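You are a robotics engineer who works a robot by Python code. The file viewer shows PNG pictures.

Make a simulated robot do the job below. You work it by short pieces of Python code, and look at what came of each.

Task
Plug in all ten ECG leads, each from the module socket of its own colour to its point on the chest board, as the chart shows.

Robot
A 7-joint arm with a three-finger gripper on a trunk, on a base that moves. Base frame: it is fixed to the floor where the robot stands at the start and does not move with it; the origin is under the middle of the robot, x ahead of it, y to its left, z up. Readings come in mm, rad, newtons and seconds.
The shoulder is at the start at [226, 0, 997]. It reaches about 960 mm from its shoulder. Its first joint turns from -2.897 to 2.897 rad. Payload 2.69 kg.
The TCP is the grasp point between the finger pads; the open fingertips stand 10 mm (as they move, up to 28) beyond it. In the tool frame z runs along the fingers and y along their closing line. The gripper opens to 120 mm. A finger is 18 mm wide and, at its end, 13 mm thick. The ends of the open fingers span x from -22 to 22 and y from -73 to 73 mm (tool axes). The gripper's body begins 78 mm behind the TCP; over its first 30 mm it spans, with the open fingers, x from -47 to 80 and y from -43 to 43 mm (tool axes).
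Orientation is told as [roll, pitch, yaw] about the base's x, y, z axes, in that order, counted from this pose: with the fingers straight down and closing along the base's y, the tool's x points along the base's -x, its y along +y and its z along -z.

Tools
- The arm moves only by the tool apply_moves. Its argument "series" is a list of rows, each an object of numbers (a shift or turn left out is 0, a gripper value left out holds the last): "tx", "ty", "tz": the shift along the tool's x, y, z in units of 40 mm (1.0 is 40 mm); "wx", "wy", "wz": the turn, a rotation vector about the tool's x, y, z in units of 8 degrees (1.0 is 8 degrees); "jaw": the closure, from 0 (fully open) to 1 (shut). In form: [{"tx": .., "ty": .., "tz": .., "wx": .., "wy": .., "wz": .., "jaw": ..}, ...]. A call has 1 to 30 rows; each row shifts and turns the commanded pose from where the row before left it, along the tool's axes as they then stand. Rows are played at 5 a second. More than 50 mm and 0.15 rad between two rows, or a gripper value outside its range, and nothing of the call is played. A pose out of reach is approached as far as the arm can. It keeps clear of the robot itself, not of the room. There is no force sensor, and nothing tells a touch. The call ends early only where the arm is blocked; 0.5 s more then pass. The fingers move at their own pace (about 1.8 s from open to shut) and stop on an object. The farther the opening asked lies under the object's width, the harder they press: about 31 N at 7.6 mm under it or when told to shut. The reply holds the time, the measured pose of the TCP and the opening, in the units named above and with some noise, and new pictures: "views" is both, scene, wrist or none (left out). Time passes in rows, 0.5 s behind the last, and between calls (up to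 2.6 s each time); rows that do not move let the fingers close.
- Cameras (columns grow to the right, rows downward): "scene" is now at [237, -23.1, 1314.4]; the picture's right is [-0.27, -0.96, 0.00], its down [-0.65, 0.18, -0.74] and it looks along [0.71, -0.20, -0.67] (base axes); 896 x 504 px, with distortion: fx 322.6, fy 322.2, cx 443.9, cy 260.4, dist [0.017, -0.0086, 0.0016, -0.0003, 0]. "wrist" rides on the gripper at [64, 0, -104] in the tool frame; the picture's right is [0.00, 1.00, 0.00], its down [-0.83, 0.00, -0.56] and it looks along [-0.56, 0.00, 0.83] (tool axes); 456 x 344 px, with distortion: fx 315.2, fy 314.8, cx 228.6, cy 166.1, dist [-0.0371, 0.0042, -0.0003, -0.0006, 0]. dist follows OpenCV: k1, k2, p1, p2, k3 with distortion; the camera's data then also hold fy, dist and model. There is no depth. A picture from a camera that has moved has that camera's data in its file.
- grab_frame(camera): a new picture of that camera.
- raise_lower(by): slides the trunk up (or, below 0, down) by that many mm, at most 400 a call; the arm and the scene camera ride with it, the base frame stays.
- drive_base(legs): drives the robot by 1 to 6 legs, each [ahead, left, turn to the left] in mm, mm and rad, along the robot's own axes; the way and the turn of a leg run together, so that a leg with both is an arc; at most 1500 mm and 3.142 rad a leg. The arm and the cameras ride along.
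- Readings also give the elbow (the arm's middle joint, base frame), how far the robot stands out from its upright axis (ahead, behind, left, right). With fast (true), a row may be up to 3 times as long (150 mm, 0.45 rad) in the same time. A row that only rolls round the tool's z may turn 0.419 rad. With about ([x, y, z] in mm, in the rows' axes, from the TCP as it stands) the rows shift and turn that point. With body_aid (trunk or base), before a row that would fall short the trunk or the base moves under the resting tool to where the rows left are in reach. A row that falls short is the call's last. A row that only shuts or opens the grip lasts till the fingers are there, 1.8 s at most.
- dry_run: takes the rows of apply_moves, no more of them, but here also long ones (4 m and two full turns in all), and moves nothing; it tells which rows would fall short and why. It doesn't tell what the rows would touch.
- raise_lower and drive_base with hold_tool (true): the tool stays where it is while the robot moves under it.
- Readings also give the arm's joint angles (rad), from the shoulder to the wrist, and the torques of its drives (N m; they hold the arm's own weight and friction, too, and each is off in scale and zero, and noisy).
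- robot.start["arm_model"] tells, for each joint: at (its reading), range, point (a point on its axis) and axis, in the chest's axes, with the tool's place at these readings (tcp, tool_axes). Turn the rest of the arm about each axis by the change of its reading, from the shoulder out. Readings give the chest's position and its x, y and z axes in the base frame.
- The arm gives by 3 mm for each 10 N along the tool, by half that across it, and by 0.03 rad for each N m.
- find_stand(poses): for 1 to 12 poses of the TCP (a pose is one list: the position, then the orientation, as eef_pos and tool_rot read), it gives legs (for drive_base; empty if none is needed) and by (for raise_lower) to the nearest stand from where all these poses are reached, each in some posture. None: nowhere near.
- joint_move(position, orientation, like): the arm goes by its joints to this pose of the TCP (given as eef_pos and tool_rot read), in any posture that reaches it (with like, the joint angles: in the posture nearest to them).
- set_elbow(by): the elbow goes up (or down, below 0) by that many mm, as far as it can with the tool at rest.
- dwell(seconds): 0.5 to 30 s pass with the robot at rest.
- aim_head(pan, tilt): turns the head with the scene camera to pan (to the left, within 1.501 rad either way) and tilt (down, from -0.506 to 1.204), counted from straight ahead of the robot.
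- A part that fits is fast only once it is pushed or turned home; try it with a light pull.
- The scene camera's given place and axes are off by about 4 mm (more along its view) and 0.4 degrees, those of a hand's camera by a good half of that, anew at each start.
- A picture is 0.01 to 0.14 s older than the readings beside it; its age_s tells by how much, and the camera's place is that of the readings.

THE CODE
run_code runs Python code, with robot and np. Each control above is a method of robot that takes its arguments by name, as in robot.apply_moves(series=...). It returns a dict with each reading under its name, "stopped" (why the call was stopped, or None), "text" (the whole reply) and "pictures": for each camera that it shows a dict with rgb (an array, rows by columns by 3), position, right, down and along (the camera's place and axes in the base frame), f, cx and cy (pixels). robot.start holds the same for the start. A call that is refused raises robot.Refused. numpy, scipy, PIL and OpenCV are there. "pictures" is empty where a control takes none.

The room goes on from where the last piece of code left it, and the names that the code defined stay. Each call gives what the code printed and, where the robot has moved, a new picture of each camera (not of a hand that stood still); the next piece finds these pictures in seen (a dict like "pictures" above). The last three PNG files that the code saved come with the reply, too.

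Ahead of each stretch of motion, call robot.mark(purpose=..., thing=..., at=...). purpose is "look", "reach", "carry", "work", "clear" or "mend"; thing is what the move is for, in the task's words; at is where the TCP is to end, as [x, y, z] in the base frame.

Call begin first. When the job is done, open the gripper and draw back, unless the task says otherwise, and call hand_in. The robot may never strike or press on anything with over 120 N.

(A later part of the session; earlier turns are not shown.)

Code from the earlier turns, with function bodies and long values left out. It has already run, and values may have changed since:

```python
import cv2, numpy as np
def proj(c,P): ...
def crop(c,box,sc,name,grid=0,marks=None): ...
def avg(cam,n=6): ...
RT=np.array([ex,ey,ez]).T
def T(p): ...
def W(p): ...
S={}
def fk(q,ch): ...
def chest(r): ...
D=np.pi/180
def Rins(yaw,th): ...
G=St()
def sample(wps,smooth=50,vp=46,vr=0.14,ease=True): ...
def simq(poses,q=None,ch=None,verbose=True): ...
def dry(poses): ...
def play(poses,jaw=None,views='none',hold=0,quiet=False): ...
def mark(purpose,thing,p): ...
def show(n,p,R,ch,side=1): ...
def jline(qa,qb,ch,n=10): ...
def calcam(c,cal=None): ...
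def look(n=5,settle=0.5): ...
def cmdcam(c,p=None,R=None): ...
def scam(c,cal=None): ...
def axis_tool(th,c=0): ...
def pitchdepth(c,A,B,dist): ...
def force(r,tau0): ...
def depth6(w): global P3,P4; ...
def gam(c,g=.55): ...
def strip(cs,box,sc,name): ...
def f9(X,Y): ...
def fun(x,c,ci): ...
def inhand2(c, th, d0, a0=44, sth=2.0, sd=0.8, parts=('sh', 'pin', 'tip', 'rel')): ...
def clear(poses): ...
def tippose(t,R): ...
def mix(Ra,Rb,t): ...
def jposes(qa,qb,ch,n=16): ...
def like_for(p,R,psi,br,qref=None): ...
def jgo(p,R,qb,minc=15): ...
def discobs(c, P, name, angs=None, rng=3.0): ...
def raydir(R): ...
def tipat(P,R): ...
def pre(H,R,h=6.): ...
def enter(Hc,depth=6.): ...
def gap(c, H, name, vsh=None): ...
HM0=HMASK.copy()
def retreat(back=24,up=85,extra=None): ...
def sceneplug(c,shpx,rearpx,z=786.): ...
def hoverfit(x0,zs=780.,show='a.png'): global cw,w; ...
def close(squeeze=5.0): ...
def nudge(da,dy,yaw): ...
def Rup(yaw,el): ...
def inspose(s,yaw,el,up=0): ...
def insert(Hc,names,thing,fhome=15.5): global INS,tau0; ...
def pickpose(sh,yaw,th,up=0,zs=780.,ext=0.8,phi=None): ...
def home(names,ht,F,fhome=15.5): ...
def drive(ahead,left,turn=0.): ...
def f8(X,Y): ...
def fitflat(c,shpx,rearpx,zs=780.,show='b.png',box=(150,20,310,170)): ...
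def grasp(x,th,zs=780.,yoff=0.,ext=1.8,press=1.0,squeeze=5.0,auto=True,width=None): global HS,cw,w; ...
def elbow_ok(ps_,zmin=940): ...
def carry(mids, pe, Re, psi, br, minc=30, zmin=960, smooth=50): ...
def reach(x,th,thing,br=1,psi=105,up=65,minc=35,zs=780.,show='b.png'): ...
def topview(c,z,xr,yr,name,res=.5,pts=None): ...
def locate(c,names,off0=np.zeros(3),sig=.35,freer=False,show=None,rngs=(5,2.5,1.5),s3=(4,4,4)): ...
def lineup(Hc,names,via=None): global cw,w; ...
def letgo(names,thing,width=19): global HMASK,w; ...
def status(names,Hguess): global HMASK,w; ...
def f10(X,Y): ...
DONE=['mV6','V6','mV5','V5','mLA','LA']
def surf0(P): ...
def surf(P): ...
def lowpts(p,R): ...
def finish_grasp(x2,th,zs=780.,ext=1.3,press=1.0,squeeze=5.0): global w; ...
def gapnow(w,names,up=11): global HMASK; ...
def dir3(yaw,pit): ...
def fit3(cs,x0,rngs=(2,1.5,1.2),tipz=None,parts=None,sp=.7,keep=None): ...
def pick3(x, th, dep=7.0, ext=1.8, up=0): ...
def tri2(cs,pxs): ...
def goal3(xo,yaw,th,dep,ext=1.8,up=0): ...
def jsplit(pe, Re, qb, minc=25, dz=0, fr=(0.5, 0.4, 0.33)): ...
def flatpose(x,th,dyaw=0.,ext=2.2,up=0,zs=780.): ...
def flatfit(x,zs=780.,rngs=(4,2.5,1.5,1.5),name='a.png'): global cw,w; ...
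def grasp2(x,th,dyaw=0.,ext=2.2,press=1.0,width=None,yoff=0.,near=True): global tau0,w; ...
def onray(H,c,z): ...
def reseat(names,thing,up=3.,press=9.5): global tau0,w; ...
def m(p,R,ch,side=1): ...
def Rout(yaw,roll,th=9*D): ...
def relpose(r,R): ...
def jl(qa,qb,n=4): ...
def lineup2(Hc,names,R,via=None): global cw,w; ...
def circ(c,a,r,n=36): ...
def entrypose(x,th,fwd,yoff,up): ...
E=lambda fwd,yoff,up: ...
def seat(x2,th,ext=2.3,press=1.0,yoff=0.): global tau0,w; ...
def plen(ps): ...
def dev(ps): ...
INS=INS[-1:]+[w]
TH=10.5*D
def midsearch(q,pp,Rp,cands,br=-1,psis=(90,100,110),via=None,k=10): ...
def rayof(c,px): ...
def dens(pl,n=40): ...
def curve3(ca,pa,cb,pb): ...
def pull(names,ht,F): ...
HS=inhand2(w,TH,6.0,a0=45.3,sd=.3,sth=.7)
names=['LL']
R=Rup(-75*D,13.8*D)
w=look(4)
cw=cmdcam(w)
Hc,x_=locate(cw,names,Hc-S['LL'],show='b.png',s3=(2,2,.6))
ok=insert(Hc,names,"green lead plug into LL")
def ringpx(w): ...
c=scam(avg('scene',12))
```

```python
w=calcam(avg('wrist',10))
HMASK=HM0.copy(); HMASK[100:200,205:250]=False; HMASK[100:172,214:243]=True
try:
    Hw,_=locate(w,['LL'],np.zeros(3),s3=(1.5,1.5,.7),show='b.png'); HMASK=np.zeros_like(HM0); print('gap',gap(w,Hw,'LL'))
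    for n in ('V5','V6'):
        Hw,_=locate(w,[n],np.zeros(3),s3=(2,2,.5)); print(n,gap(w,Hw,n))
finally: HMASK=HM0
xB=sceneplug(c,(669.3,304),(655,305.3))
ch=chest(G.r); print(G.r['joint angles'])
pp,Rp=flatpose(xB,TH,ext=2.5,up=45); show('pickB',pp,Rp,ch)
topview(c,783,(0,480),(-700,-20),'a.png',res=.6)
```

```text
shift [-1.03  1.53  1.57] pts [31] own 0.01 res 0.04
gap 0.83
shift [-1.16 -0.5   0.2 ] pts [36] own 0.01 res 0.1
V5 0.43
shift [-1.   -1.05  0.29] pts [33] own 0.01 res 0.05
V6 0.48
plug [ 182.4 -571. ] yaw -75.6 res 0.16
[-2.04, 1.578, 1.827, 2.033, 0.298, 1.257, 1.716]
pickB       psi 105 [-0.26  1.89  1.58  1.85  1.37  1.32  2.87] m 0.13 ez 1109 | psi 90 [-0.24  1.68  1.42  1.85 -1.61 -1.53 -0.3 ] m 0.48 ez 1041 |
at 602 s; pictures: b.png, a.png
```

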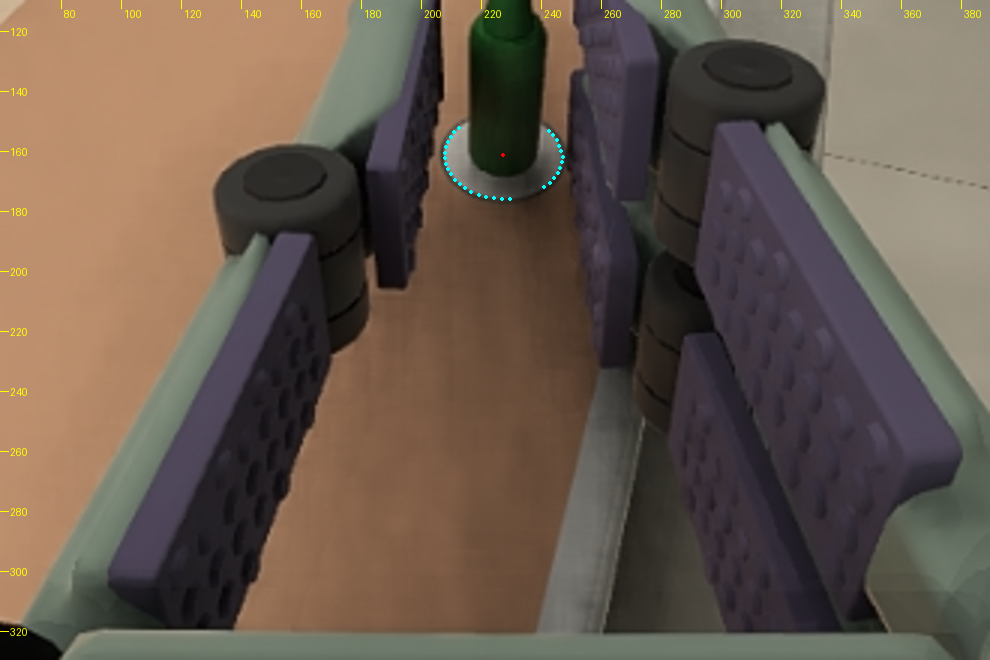

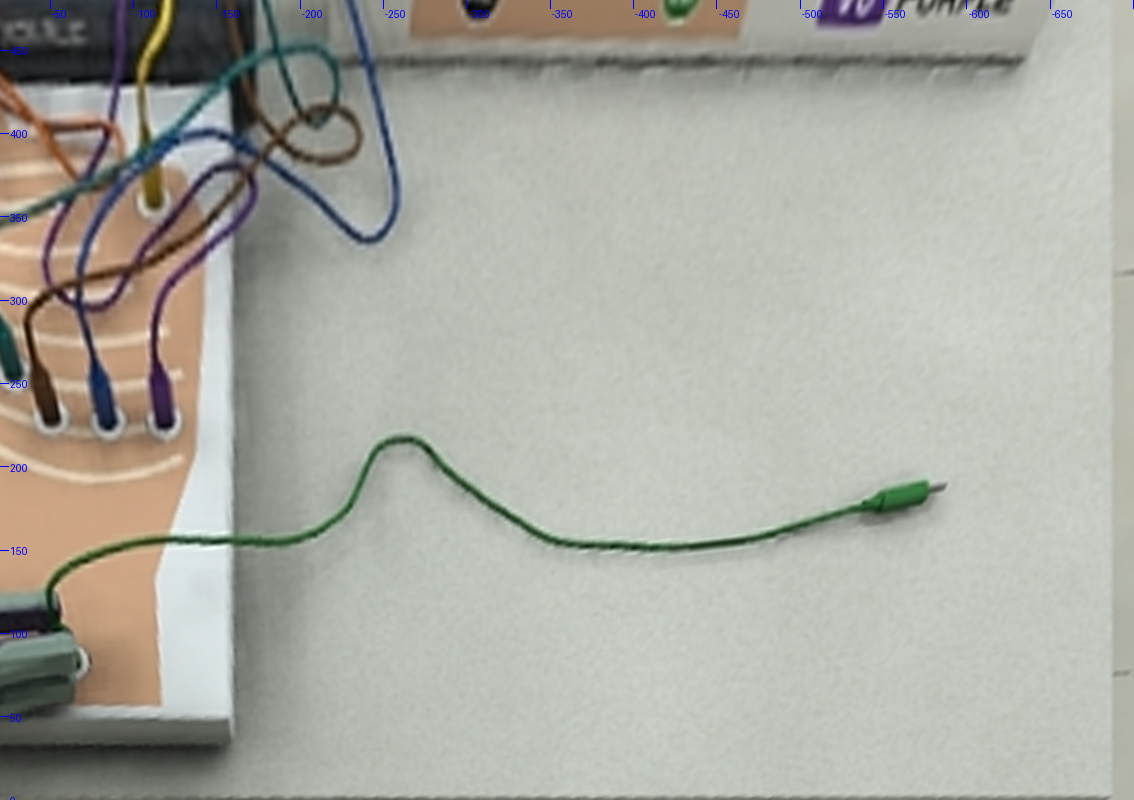

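```python
p1=G.p-24*G.R[:,2]+[0,0,4]; p2=G.p-40*G.R[:,2]+[0,0,90]
ret=[(p1,G.R),(p2,G.R)]
ps_=sample([(G.p,G.R)]+ret,smooth=20,vp=32); q=simq(ps_); qb=like_for(pp,Rp,97,-1); jline(q,qb,ch,8)
midsearch(q,pp,Rp,[(tm,yaw,el) for tm in ([220,-420,915],[230,-350,930],[200,-480,900],[260,-420,915]) for yaw in (-50,-30,-10,10) for el in (20,35,50,65)],k=14)
```

```text
ok 5 q [-2.083  1.696  1.641  1.969  0.137  1.407  1.625] psi 98 min margin 0.47 min elbow z 991
0.0 [ 53. -36. 937.] [ 0.25 -0.94 -0.24] [ 0.08 -0.22  0.97] wrist [ -13.  211. 1000.]
0.12 [182. -82. 994.] [ 0.41 -0.91 -0.06] [0.26 0.05 0.96] wrist [  75.  158. 1011.]
0.25 [ 293. -135. 1037.] [ 0.55 -0.84  0.06] [0.46 0.36 0.81] wrist [ 149.   85. 1021.]
0.38 [ 381. -198. 1050.] [ 0.67 -0.74  0.07] [0.63 0.61 0.48] wrist [ 206.   -2. 1032.]
0.5 [ 437. -277. 1027.] [ 0.74 -0.67 -0.06] [0.67 0.74 0.05] wrist [ 241. -101. 1043.]
0.62 [ 446. -369.  976.] [ 0.73 -0.62 -0.29] [ 0.53  0.78 -0.33] wrist [ 254. -207. 1053.]
0.75 [ 399. -458.  912.] [ 0.6  -0.55 -0.58] [ 0.24  0.81 -0.53] wrist [ 242. -313. 1065.]
0.88 [ 302. -524.  856.] [ 0.36 -0.42 -0.83] [-0.06  0.88 -0.47] wrist [ 207. -414. 1076.]
1.0 [ 176. -548.  828.] [ 0.1  -0.16 -0.98] [-0.23  0.95 -0.18] wrist [ 149. -505. 1087.]
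664 [220, -420, 915] -50 20 110 [89.  0.] [249. -36. 994.] 951.0 [-1.15  1.95  1.52  2.5  -0.51 -0.44  1.67]
667 [200, -480, 900] -50 20 110 [108.   0.] [253. -36. 976.] 936.0 [-0.92  1.94  1.57  2.52 -0.41 -0.66  1.53]
686 [260, -420, 915] -50 20 110 [86.  0.] [279. -36. 994.] 951.0 [-1.1   1.95  1.57  2.38 -0.55 -0.37  1.73]
689 [230, -350, 930] -50 20 110 [89.  0.] [ 249.  -36. 1031.] 966.0 [-1.39  1.96  1.48  2.47 -0.83 -0.2   2.03]
692 [200, -480, 900] -50 20 100 [122.   0.] [263. -36. 998.] 936.0 [-0.92  1.77  1.52  2.52 -0.53 -0.74  1.76]
698 [220, -420, 915] -50 20 100 [111.   0.] [ 262.  -36. 1022.] 951.0 [-1.14  1.78  1.47  2.5  -0.71 -0.54  1.96]
711 [260, -420, 915] -30 20 110 [105.   0.] [305. -36. 990.] 951.0 [-0.92  1.95  1.53  2.49 -0.51 -0.97  1.47]
718 [200, -480, 900] -50 20 90 [138.   0.] [ 273.  -36. 1017.] 936.0 [-0.9   1.6   1.47  2.52 -0.62 -0.83  1.96]
722 [260, -420, 915] -50 20 100 [111.   0.] [ 291.  -36. 1024.] 951.0 [-1.09  1.78  1.5   2.38 -0.77 -0.47  2.05]
732 [220, -420, 915] -50 20 90 [131.   0.] [ 275.  -36. 1043.] 951.0 [-1.12  1.62  1.42  2.5  -0.83 -0.65  2.17]
733 [260, -420, 915] -30 20 100 [116.   0.] [ 312.  -36. 1006.] 951.0 [-0.91  1.78  1.48  2.49 -0.54 -1.06  1.64]
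741 [230, -350, 930] -50 20 100 [122.   0.] [ 267.  -36. 1062.] 966.0 [-1.37  1.8   1.43  2.47 -1.11 -0.34  2.38]
756 [260, -420, 915] -50 20 90 [132.   0.] [ 304.  -36. 1045.] 951.0 [-1.07  1.62  1.44  2.38 -0.89 -0.59  2.26]
756 [260, -420, 915] -30 20 90 [128.   0.] [ 320.  -36. 1021.] 951.0 [-0.89  1.62  1.42  2.49 -0.56 -1.14  1.8 ]
at 602 s; pictures: none, as the robot has not moved
```

```python
pm,Rm=tippose([255,-370,935],Rins(-28*D,28*D)); qm=like_for(pm,Rm,108,-1); print(qm)
jline(q,qm,ch,8); print(dev(jposes(q,qm,ch)),clear(jposes(q,qm,ch)))
jline(qm,qb,ch,8); print(dev(jposes(qm,qb,ch)),clear(jposes(qm,qb,ch)))
ps2=sample([(pm,Rm),(pp+[0,0,25],mix(Rm,Rp,.92)),(pp,Rp)]); q2=simq(ps2,q=qm); print(clear(ps2))
```

```text
[-1.082  1.964  1.348  2.46  -0.908 -0.903  1.747]
0.0 [ 53. -36. 937.] [ 0.25 -0.94 -0.24] [ 0.08 -0.22  0.97] wrist [ -13.  211. 1000.]
0.12 [134. -84. 976.] [ 0.36 -0.92 -0.16] [ 0.03 -0.17  0.99] wrist [  39.  158. 1019.]
0.25 [ 201. -135. 1011.] [ 0.46 -0.88 -0.1 ] [ 0.   -0.11  0.99] wrist [  79.   97. 1037.]
0.38 [ 252. -186. 1037.] [ 0.55 -0.83 -0.06] [ 0.02 -0.05  1.  ] wrist [ 107.   33. 1052.]
0.5 [ 288. -237. 1049.] [ 0.63 -0.77 -0.06] [ 0.07 -0.02  1.  ] wrist [ 121.  -34. 1064.]
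0.62 [ 308. -285. 1045.] [ 0.7  -0.7  -0.11] [ 0.14 -0.02  0.99] wrist [ 123. -100. 1075.]
0.75 [ 310. -327. 1028.] [ 0.75 -0.63 -0.21] [ 0.23 -0.05  0.97] wrist [ 113. -162. 1083.]
0.88 [ 296. -359. 1000.] [ 0.78 -0.53 -0.34] [ 0.33 -0.12  0.94] wrist [  91. -219. 1089.]
1.0 [ 266. -377.  970.] [ 0.78 -0.41 -0.47] [ 0.41 -0.22  0.88] wrist [  61. -268. 1093.]
(np.float64(123.70092387573014), np.float64(0.0)) 44.0
0.0 [ 266. -377.  970.] [ 0.78 -0.41 -0.47] [ 0.41 -0.22  0.88] wrist [  61. -268. 1093.]
0.12 [ 277. -393.  956.] [ 0.75 -0.39 -0.54] [0.6  0.05 0.8 ] wrist [  81. -290. 1098.]
0.25 [ 281. -412.  939.] [ 0.7  -0.37 -0.62] [0.72 0.31 0.62] wrist [  98. -314. 1101.]
0.38 [ 280. -433.  920.] [ 0.63 -0.35 -0.69] [0.74 0.54 0.4 ] wrist [ 114. -341. 1103.]
0.5 [ 271. -456.  900.] [ 0.55 -0.33 -0.77] [0.67 0.72 0.17] wrist [ 127. -370. 1103.]
0.62 [ 256. -480.  880.] [ 0.45 -0.3  -0.84] [ 0.51  0.86 -0.03] wrist [ 137. -402. 1101.]
0.75 [ 235. -503.  861.] [ 0.34 -0.26 -0.9 ] [ 0.28  0.94 -0.17] wrist [ 145. -435. 1098.]
0.88 [ 208. -526.  843.] [ 0.23 -0.22 -0.95] [ 0.03  0.98 -0.22] wrist [ 149. -469. 1093.]
1.0 [ 176. -548.  828.] [ 0.1  -0.16 -0.98] [-0.23  0.95 -0.18] wrist [ 149. -505. 1087.]
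(np.float64(42.34574950255601), np.float64(0.0)) 44.5
ok 19 q [-0.238  1.672  1.411  1.846 -1.599 -1.54  -0.299] psi 89 min margin 0.11 min elbow z 1037
44.4
at 602 s; pictures: none, as the robot has not moved
```

```python
mark('clear','green lead plug in LL',p2); play(ps_,quiet=True)
mark('reach',"green lead's second plug",flatpose(xB,TH,ext=2.5)[0])
if jsplit(pm,Rm,qm,20) and jsplit(pp,Rp,qb,20): xB=hoverfit(xB)
```

```text
t 607.2 T [ 244.7 -364.8  981.8] err [ 0.14  0.6  -0.96] [-0.23 -0.2  -0.02] w 19.8 q [-1.08, 1.955, 1.356, 2.461, -0.895, -0.902, 1.745] stopped None
t 610.1 T [ 174.1 -542.7  855.2] err [ 0.53  0.42 -0.72] [ 0.23 -0.23  0.06] w 19.8 q [-0.246, 1.735, 1.463, 1.847, -1.642, -1.475, -0.298] stopped None
cam-tool T [ 173.75 -542.23  854.76] lag [ 0.16  0.91 -1.16] [ 0.16 -0.21  0.21] w 19.8 tau [-0.03, 22.89, -12.4, -0.85, 0.43, 0.22, -0.01]
plug [ 181.99 -574.73] yaw -76.5 res 0.23 moved [-0.37 -3.7  -0.02]
at 611 s; pictures: scene, wrist, a.png
```

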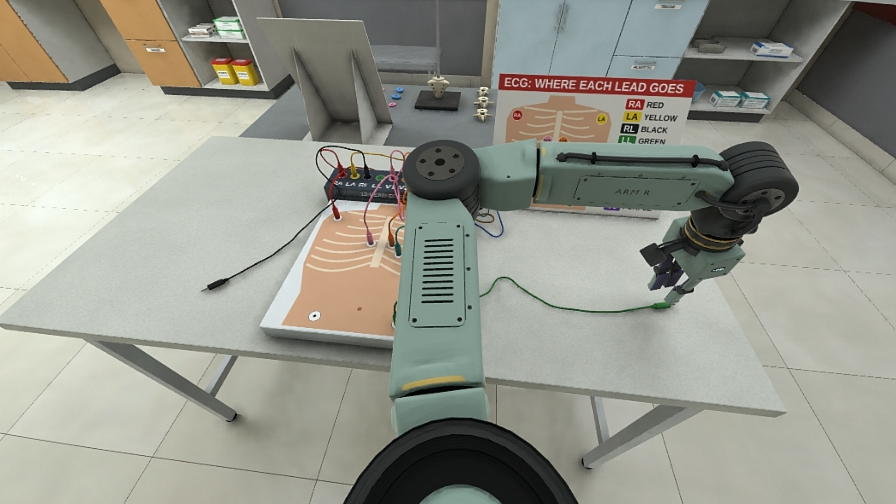

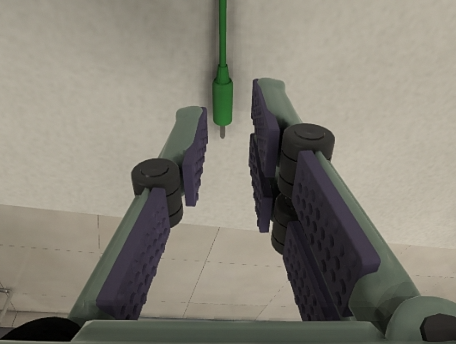

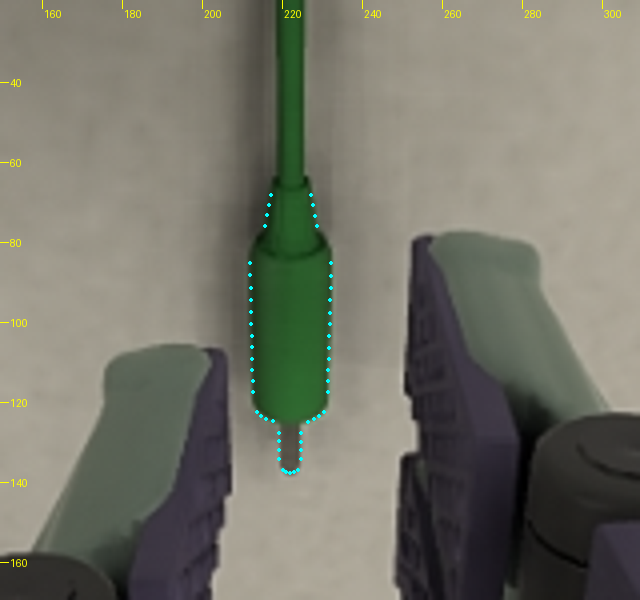

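```python
ok=grasp2(xB,TH,ext=2.6,press=1.6); print(ok)
if ok: HS=inhand2(calcam(avg('wrist',4)),TH,6.0,a0=45.8,sd=.3,sth=.7)
```

```text
cam-tool T [ 175.18 -546.06  817.83] lag [1.54 0.54 0.91] [0.1  0.02 0.42] w 19.8 tau [0.1, 22.43, -12.87, -0.19, 0.49, 0.18, -0.1]
fit [ 181.31 -573.48] yaw -76.8 moved [-0.68  1.26 -0.01] res 0.07
cam-tool T [ 173.46 -544.74  810.59] lag [0.34 0.56 1.27] [ 0.18 -0.15  0.17] w 19.8 tau [0.43, 22.47, -11.8, -0.19, -0.03, 0.3, -0.12]
a 46.89 (corner 43.26) y 0.45 yaw 0.39 pitch,n  res 0.17 sh [-25.158   0.452  30.641]
F [1.  0.6 1.8]
width 11.9
True
a 47.16 (corner 43.35) y -0.05 yaw -0.03 th 9.8 d 5.58 res 0.19 tip [-38.917  -0.054  32.693]
at 615 s; pictures: scene, wrist, a.png
```

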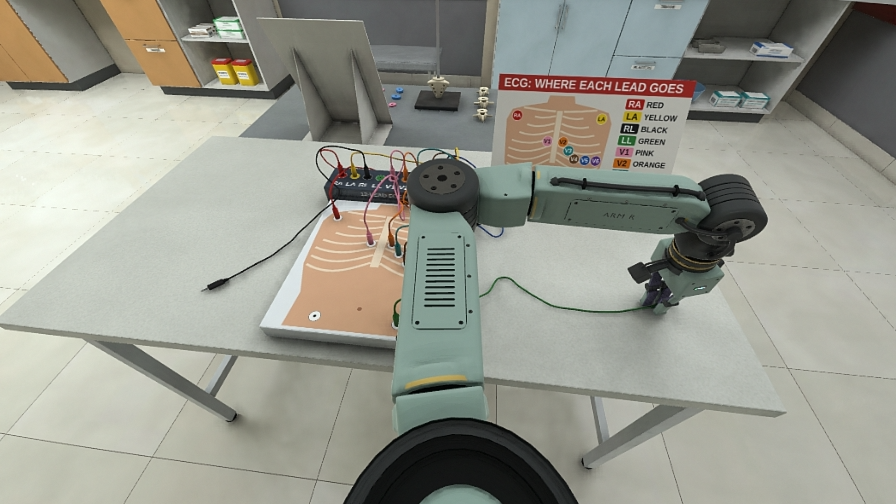

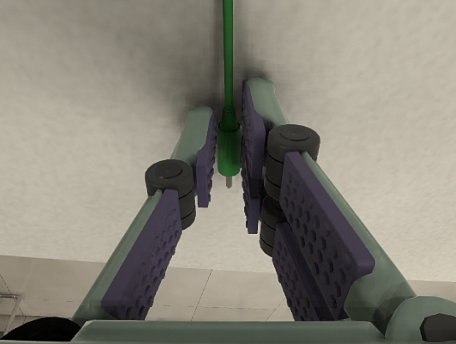

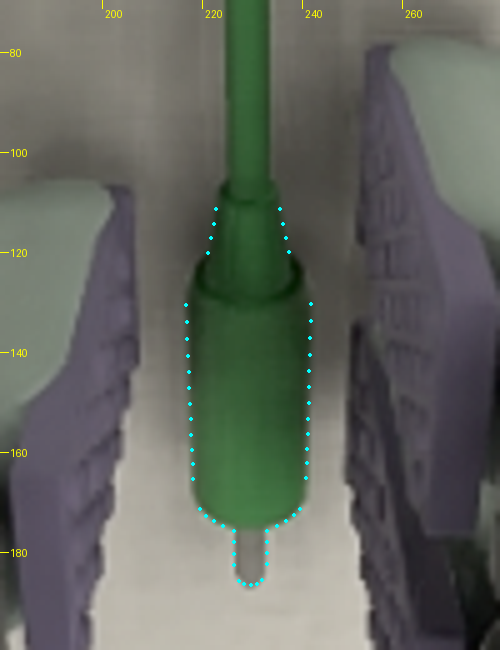

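```python
ch=chest(G.r)
pe,Re=inspose(S['mLL'],2*D,13.5*D,95); qb=like_for(pe,Re,102,-1); print(qb)
mids=[(G.p+[0,0,70],G.R),tippose([150,-380,935],Rins(62*D,78*D)),tippose([130,-130,985],Rins(25*D,70*D)),tippose([160,30,995],Rins(5*D,55*D)),tippose([240,65,995],Rins(2*D,38*D))]
ps_=sample([(G.p,G.R)]+mids); q=simq(ps_); print(clear(ps_[2:]),dry(ps_))
for p,R in ps_[::2]: print(T(p+R@HS['tip']).round(),(R[:,2]@RT).round(2),'wrist',T(p-234*R[:,2]).round())
jline(q,qb,ch,6); print(dev(jposes(q,qb,ch)))
```

```text
[-1.439  1.787  1.633  1.837 -0.511 -0.429  1.814]
ok 19 q [-1.526  1.32   0.799  2.091 -1.301 -1.541  2.75 ] psi 51 min margin 0.03 min elbow z 931
88.4 every row is in reach
[ 185. -588.  807.] [ 0.1  -0.16 -0.98] wrist [ 150. -507. 1062.]
[ 177. -549.  870.] [ 0.08 -0.1  -0.99] wrist [ 153. -484. 1131.]
[ 165. -479.  897.] [ 0.07  0.02 -1.  ] wrist [ 153. -447. 1164.]
[ 153. -406.  925.] [ 0.09  0.14 -0.99] wrist [ 146. -409. 1194.]
[ 144. -316.  948.] [ 0.15  0.19 -0.97] wrist [ 126. -336. 1216.]
[ 136. -222.  967.] [ 0.24  0.18 -0.96] wrist [ 102. -246. 1233.]
[ 132. -127.  984.] [ 0.32  0.14 -0.94] wrist [  79. -150. 1247.]
[148. -32. 991.] [ 0.48  0.1  -0.87] wrist [  54.  -50. 1243.]
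[189.  43. 994.] [ 0.66  0.04 -0.75] wrist [  43.   33. 1221.]
[240.  65. 995.] [ 0.79  0.03 -0.62] wrist [  54.   58. 1190.]
0.0 [ 260.   66. 1029.] [ 0.79  0.03 -0.62] [0.62 0.02 0.79] wrist [  53.   58. 1191.]
0.17 [ 313.   70. 1031.] [ 0.83  0.1  -0.54] [0.54 0.09 0.84] wrist [  94.   44. 1174.]
0.33 [ 359.   72. 1030.] [ 0.88  0.15 -0.46] [0.45 0.12 0.89] wrist [ 129.   33. 1151.]
0.5 [ 398.   72. 1026.] [ 0.91  0.17 -0.37] [0.36 0.12 0.93] wrist [ 158.   26. 1125.]
0.67 [ 429.   68. 1017.] [ 0.94  0.16 -0.3 ] [0.28 0.09 0.95] wrist [ 181.   25. 1095.]
0.83 [ 451.   61. 1001.] [ 0.96  0.11 -0.24] [0.24 0.05 0.97] wrist [ 197.   32. 1065.]
1.0 [462.  54. 975.] [ 0.97  0.03 -0.23] [0.23 0.01 0.97] wrist [ 206.   45. 1037.]
(np.float64(34.3977257945541), np.float64(0.0))
at 615 s; pictures: scene, wrist
```

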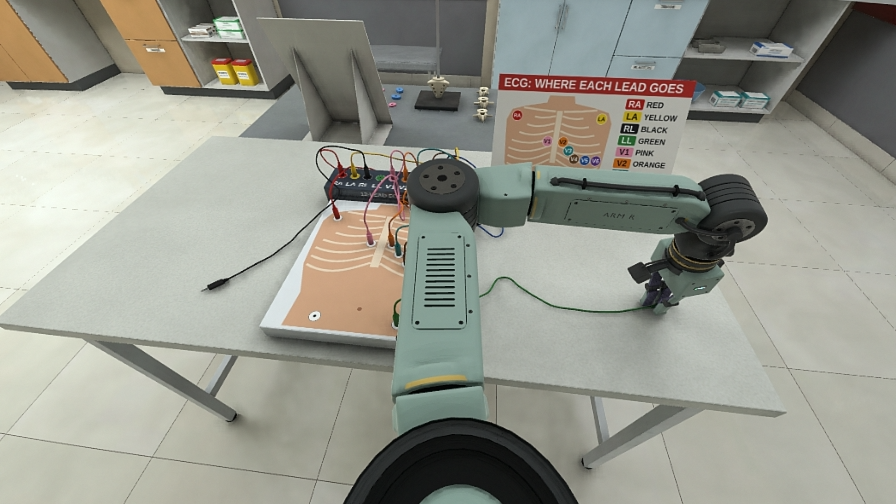

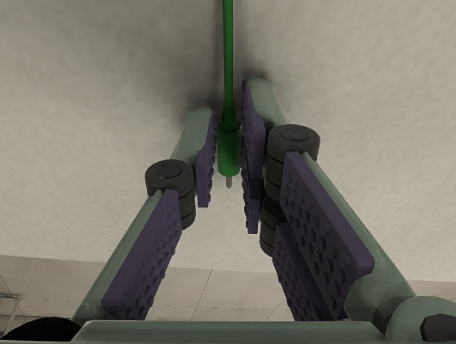

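```python
mids=[(G.p+[0,0,70],G.R),tippose([150,-380,930],Rins(68*D,75*D)),tippose([135,-130,970],Rins(38*D,66*D)),tippose([165,35,980],Rins(25*D,52*D))]
ps_=sample([(G.p,G.R)]+mids); q=simq(ps_); print(clear(ps_[2:]),dry(ps_),T(fk(q,ch)[2][3]))
jline(q,qb,ch,8); print(dev(jposes(q,qb,ch)))
```

```text
ok 17 q [-1.606  1.598  0.901  2.213 -1.42  -1.744  2.176] psi 72 min margin 0.04 min elbow z 1028
88.2 every row is in reach [-205.023  162.974 1028.131]
0.0 [ 190.   47. 1008.] [ 0.56  0.26 -0.79] [0.71 0.33 0.62] wrist [  43.  -22. 1215.]
0.12 [ 241.   53. 1009.] [ 0.64  0.26 -0.72] [0.63 0.35 0.69] wrist [  72.  -17. 1199.]
0.25 [ 288.   60. 1011.] [ 0.72  0.27 -0.64] [0.55 0.35 0.76] wrist [  99.  -11. 1180.]
0.38 [ 331.   67. 1012.] [ 0.78  0.27 -0.56] [0.47 0.33 0.82] wrist [ 124.   -5. 1159.]
0.5 [ 368.   72. 1012.] [ 0.84  0.26 -0.47] [0.39 0.29 0.87] wrist [ 146.    3. 1136.]
0.62 [ 401.   73. 1010.] [ 0.89  0.24 -0.39] [0.33 0.24 0.91] wrist [ 166.   11. 1112.]
0.75 [ 427.   71. 1004.] [ 0.93  0.19 -0.31] [0.28 0.17 0.94] wrist [ 182.   21. 1087.]
0.88 [448.  64. 993.] [ 0.96  0.12 -0.26] [0.25 0.09 0.96] wrist [ 196.   32. 1062.]
1.0 [462.  54. 975.] [ 0.97  0.03 -0.23] [0.23 0.01 0.97] wrist [ 206.   45. 1037.]
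(np.float64(32.62101824584881), np.float64(0.0))
at 615 s; pictures: scene, wrist
```

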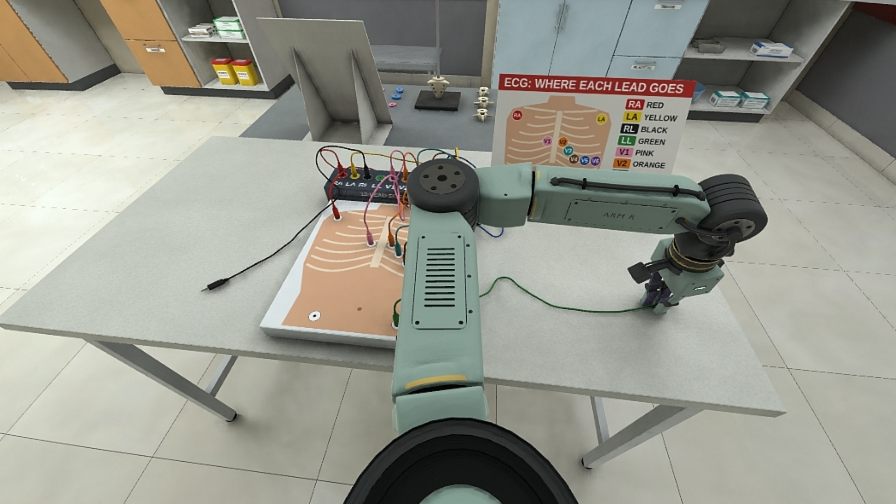

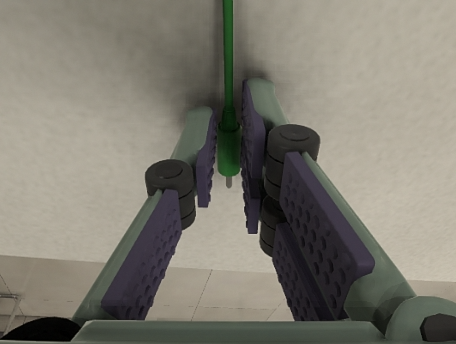

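```python
mark('carry',"green lead plug to the module's green socket",inspose(S['mLL'],2*D,13.5*D,0)[0]); play(ps_)
c=scam(avg('scene',6)); crop(gam(c,.85),(260,120,660,380),3.5,'s.png',grid=20)
jline(np.array(G.r['joint angles']),qb,chest(G.r),8)
```

```text
t 618.9 T [ 174.9   37.6 1031.3] err [ 0.31 -1.8   1.58] [0.04 0.03 0.28] w 11.9 q [-1.663, 1.686, 0.944, 2.211, -1.477, -1.648, 2.154] tau [0.06, 19.42, -10.65, -2.43, 1.44, 0.34, -0.19] elbow [-223.  160. 1057.]
0.0 [ 190.   45. 1010.] [ 0.56  0.26 -0.79] [0.71 0.34 0.62] wrist [  44.  -24. 1217.]
0.12 [ 240.   54. 1011.] [ 0.64  0.27 -0.72] [0.63 0.35 0.69] wrist [  71.  -16. 1201.]
0.25 [ 286.   64. 1013.] [ 0.72  0.27 -0.64] [0.55 0.35 0.76] wrist [  97.   -8. 1182.]
0.38 [ 328.   72. 1014.] [ 0.79  0.27 -0.56] [0.47 0.33 0.82] wrist [ 121.   -0. 1160.]
0.5 [ 365.   77. 1014.] [ 0.84  0.26 -0.47] [0.39 0.29 0.87] wrist [ 143.    8. 1138.]
0.62 [ 397.   78. 1011.] [ 0.89  0.23 -0.39] [0.33 0.24 0.91] wrist [ 163.   16. 1113.]
0.75 [ 425.   75. 1005.] [ 0.93  0.19 -0.32] [0.29 0.17 0.94] wrist [ 180.   25. 1088.]
0.88 [447.  66. 993.] [ 0.96  0.12 -0.26] [0.25 0.09 0.96] wrist [ 194.   35. 1062.]
1.0 [462.  54. 975.] [ 0.97  0.03 -0.23] [0.23 0.01 0.97] wrist [ 206.   45. 1036.]
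at 619 s; pictures: scene, wrist, s.png
```

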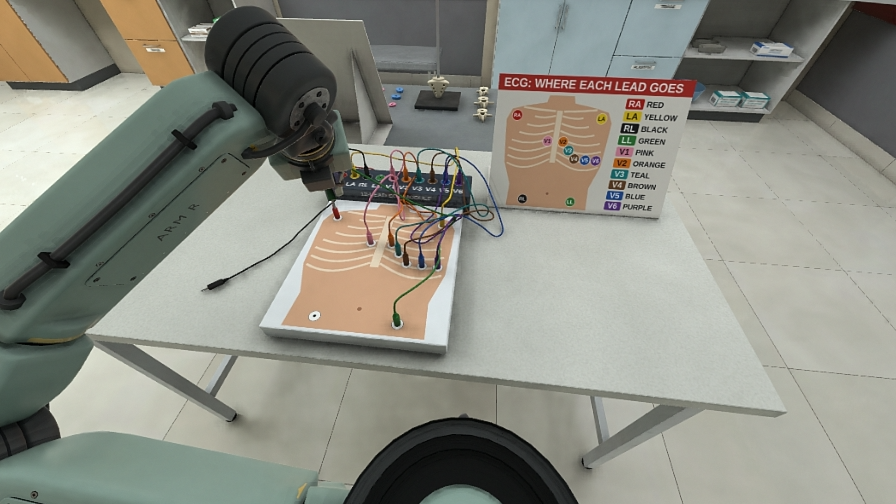

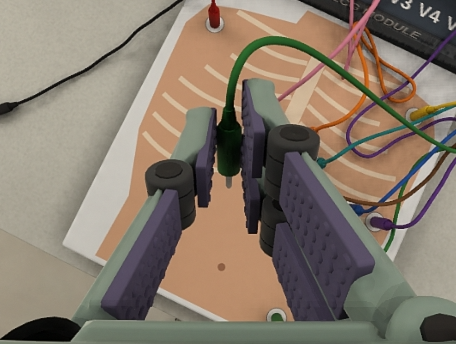

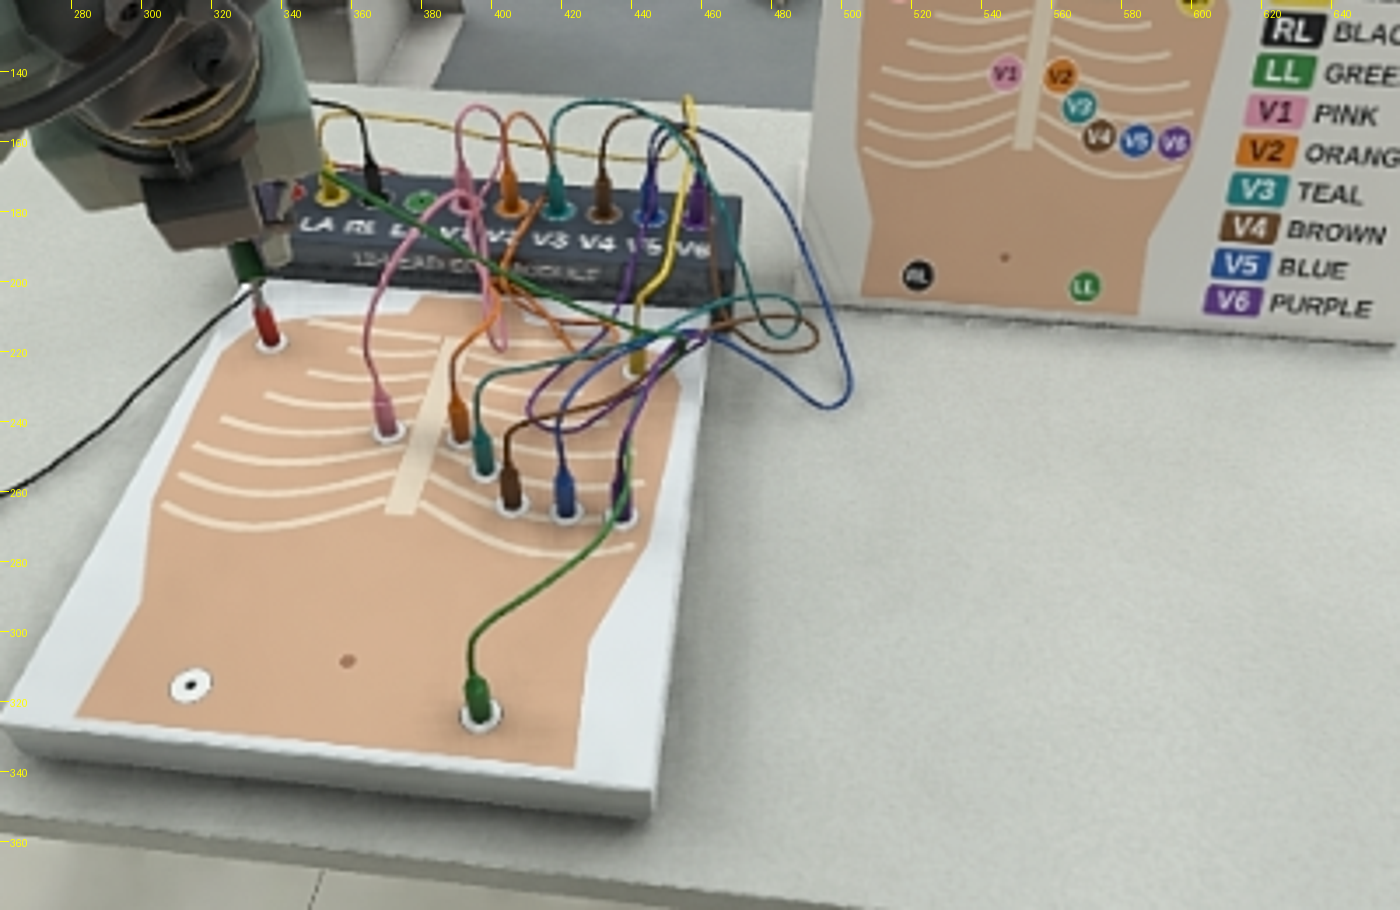

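```python
ch=chest(G.r); q=np.array(G.r['joint angles'])
pe,Re=inspose(S['mLL'],2*D,13.5*D,60); qb=like_for(pe,Re,100,-1)
V6s=W([200,-133,845])
for p,R in jposes(q,qb,ch,8):
    top=p+R@(HS['tip']-50*HS['d']); print(T(p+R@HS['tip']).round(),round(np.linalg.norm(top-V6s)),'body low',T(p+R@np.array([-47,0,-86])).round())
ok=jsplit(pe,Re,qb,10); print(ok)
w=look(); HS=inhand2(w,10*D,5.8,a0=47.1,sd=.3,sth=.7); cw=cmdcam(w)
crop(gam(w,.8),(0,0,456,344),3,'a.png',grid=20,marks=proj(cw,[S['mLL'],S['mRL'],S['mV1']]))
c=scam(avg('scene',6)); crop(gam(c,.85),(260,100,660,360),3.5,'s.png',grid=20)
```

```text
[165.  33. 982.] 251 body low [  93.   -1. 1070.]
[220.  45. 979.] 264 body low [ 139.    9. 1058.]
[271.  57. 976.] 284 body low [ 181.   20. 1045.]
[316.  67. 972.] 305 body low [ 219.   30. 1030.]
[357.  75. 967.] 325 body low [ 253.   39. 1014.]
[391.  78. 959.] 339 body low [283.  46. 996.]
[420.  75. 946.] 346 body low [308.  50. 975.]
[443.  67. 928.] 346 body low [327.  51. 950.]
[458.  54. 901.] 338 body low [340.  50. 921.]
t 621.2 T [434.4  54.2 947.5] err [-0.36  0.99  0.53] [-0.15 -0.11 -0.01] w 11.9 q [-1.433, 1.724, 1.679, 1.845, -0.365, -0.435, 1.73] stopped None
True
cam-tool T [435.31  54.21 946.  ] lag [ 0.5   1.04 -0.98] [-0.46 -0.09  0.16] w 11.9 tau [0.25, 24.06, -14.62, -0.85, 1.06, 0.21, -0.07]
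a 47.02 (corner 43.40) y -0.31 yaw -0.65 th 9.4 d 5.39 res 0.13 tip [-38.782  -0.465  32.437]
at 622 s; pictures: scene, wrist, a.png, s.png
```

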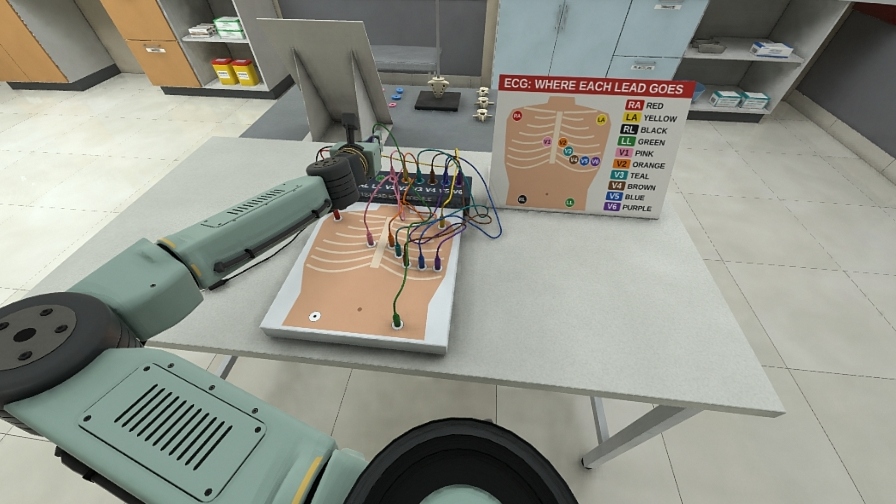

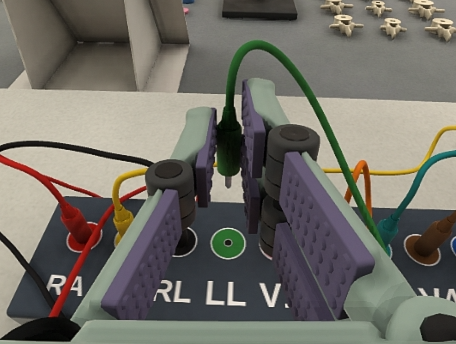

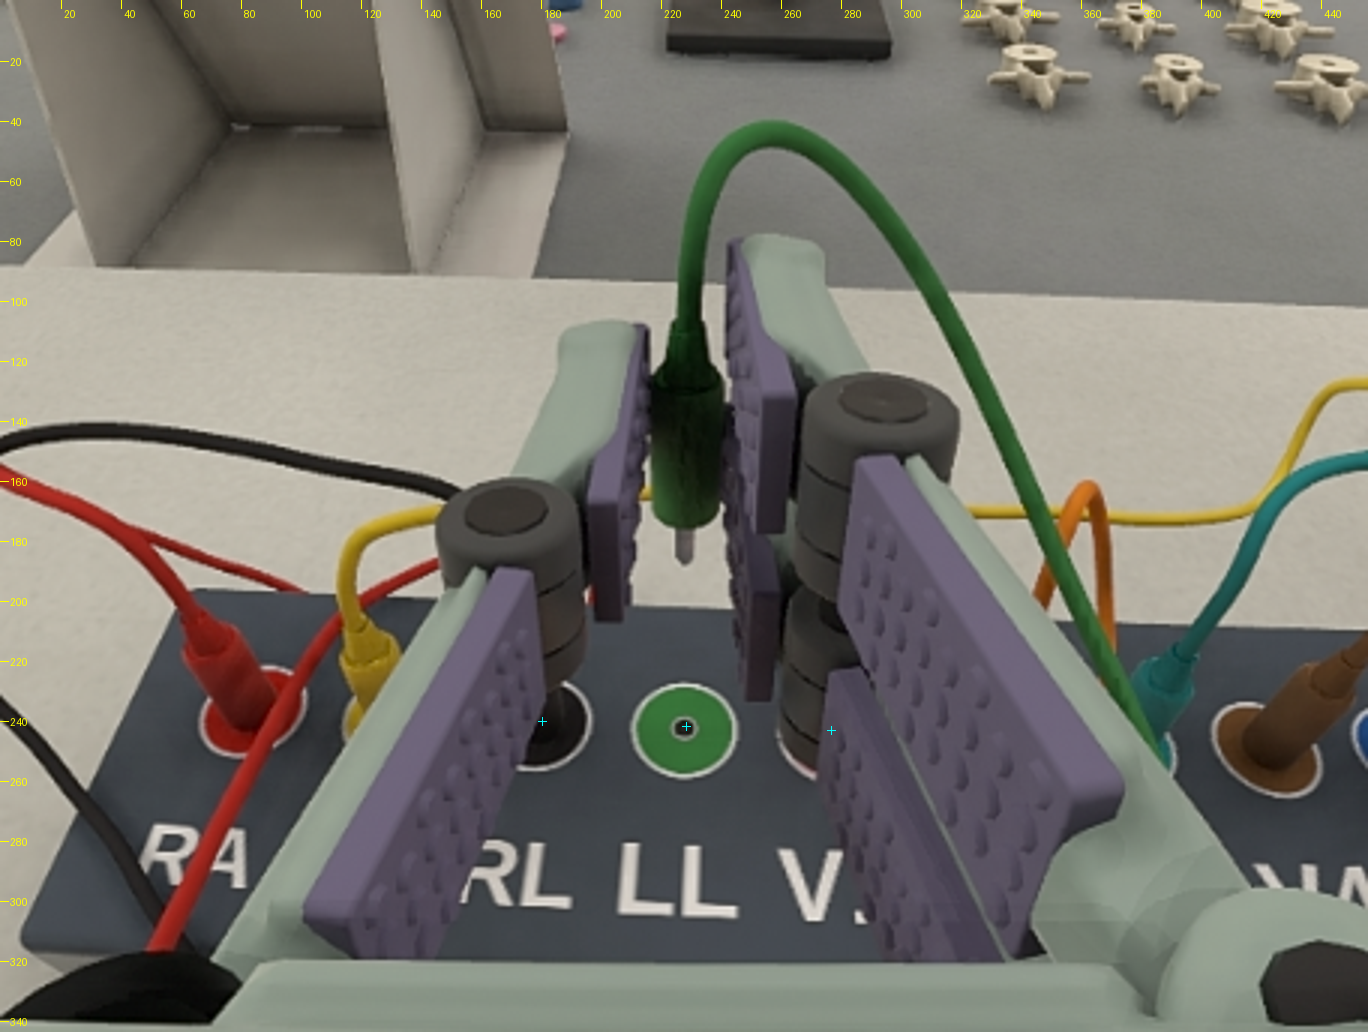

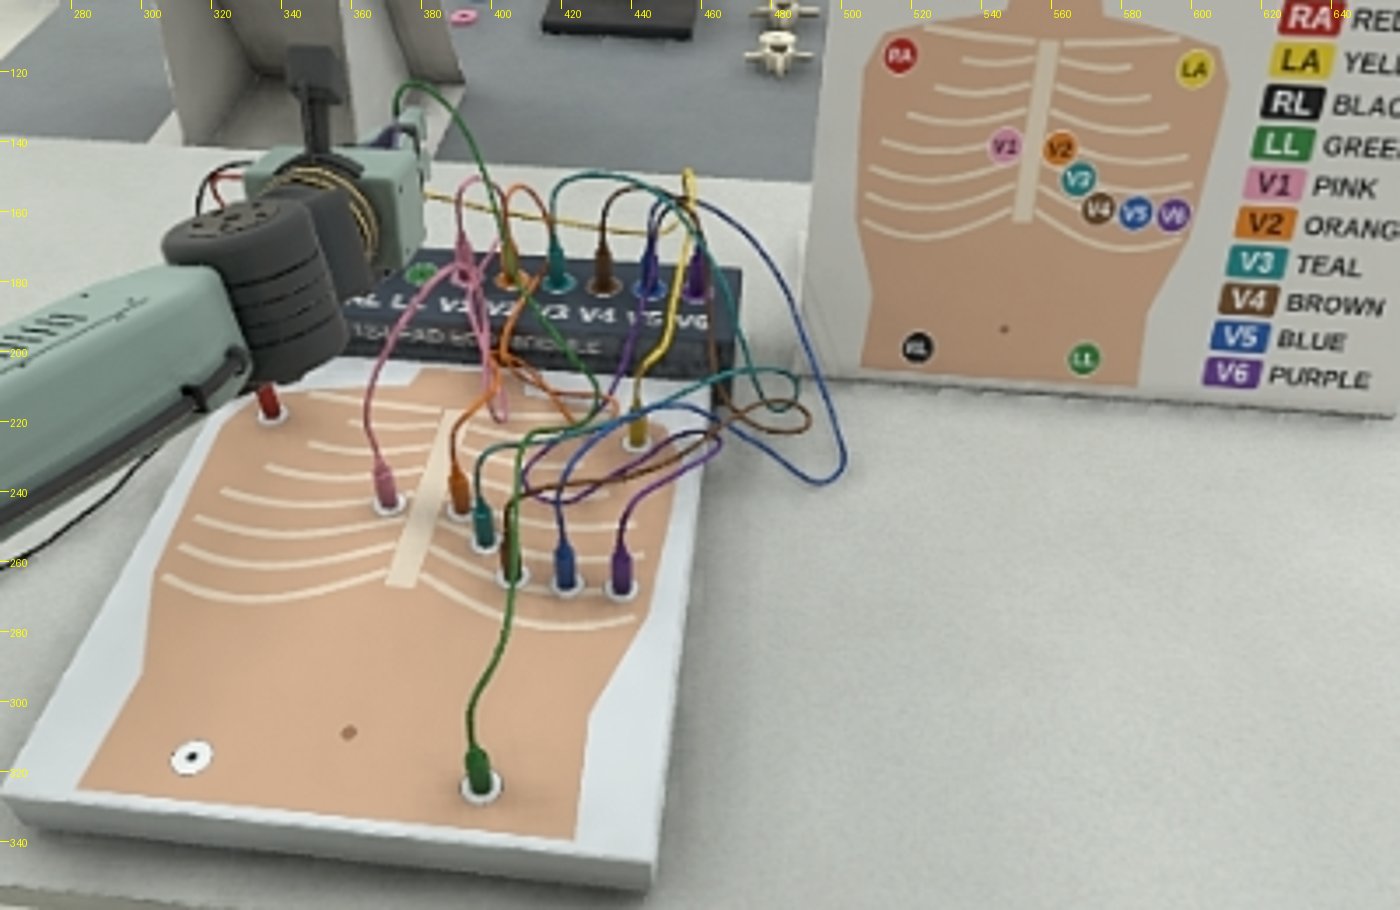

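```python
names=['mLL']
Hc,_=locate(cw,['mLL','mRA','mV4'],np.zeros(3),show='b.png',s3=(4,4,1))
R=Rup(2*D,13.2*D)
Hc=lineup2(Hc,names,R)
crop(gam(w,.8),(0,0,456,344),3,'s.png',grid=20)
```

```text
shift [-1.    0.96  0.55] pts [48, 33, 39] own 1.08 res 0.09
cam-tool T [427.59  53.56 892.96] lag [-0.37  0.04 -0.26] [-0.32  0.18  0.03] w 11.9 tau [-0.09, 23.92, -14.31, 0.07, 1.07, 0.25, -0.12]
shift [-0.49 -0.3   0.53] pts [10] own 0.01 res 0.04
hole-tip [ 6.34 -0.63 -6.03]
at 624 s; pictures: scene, wrist, b.png, a.png, s.png
```

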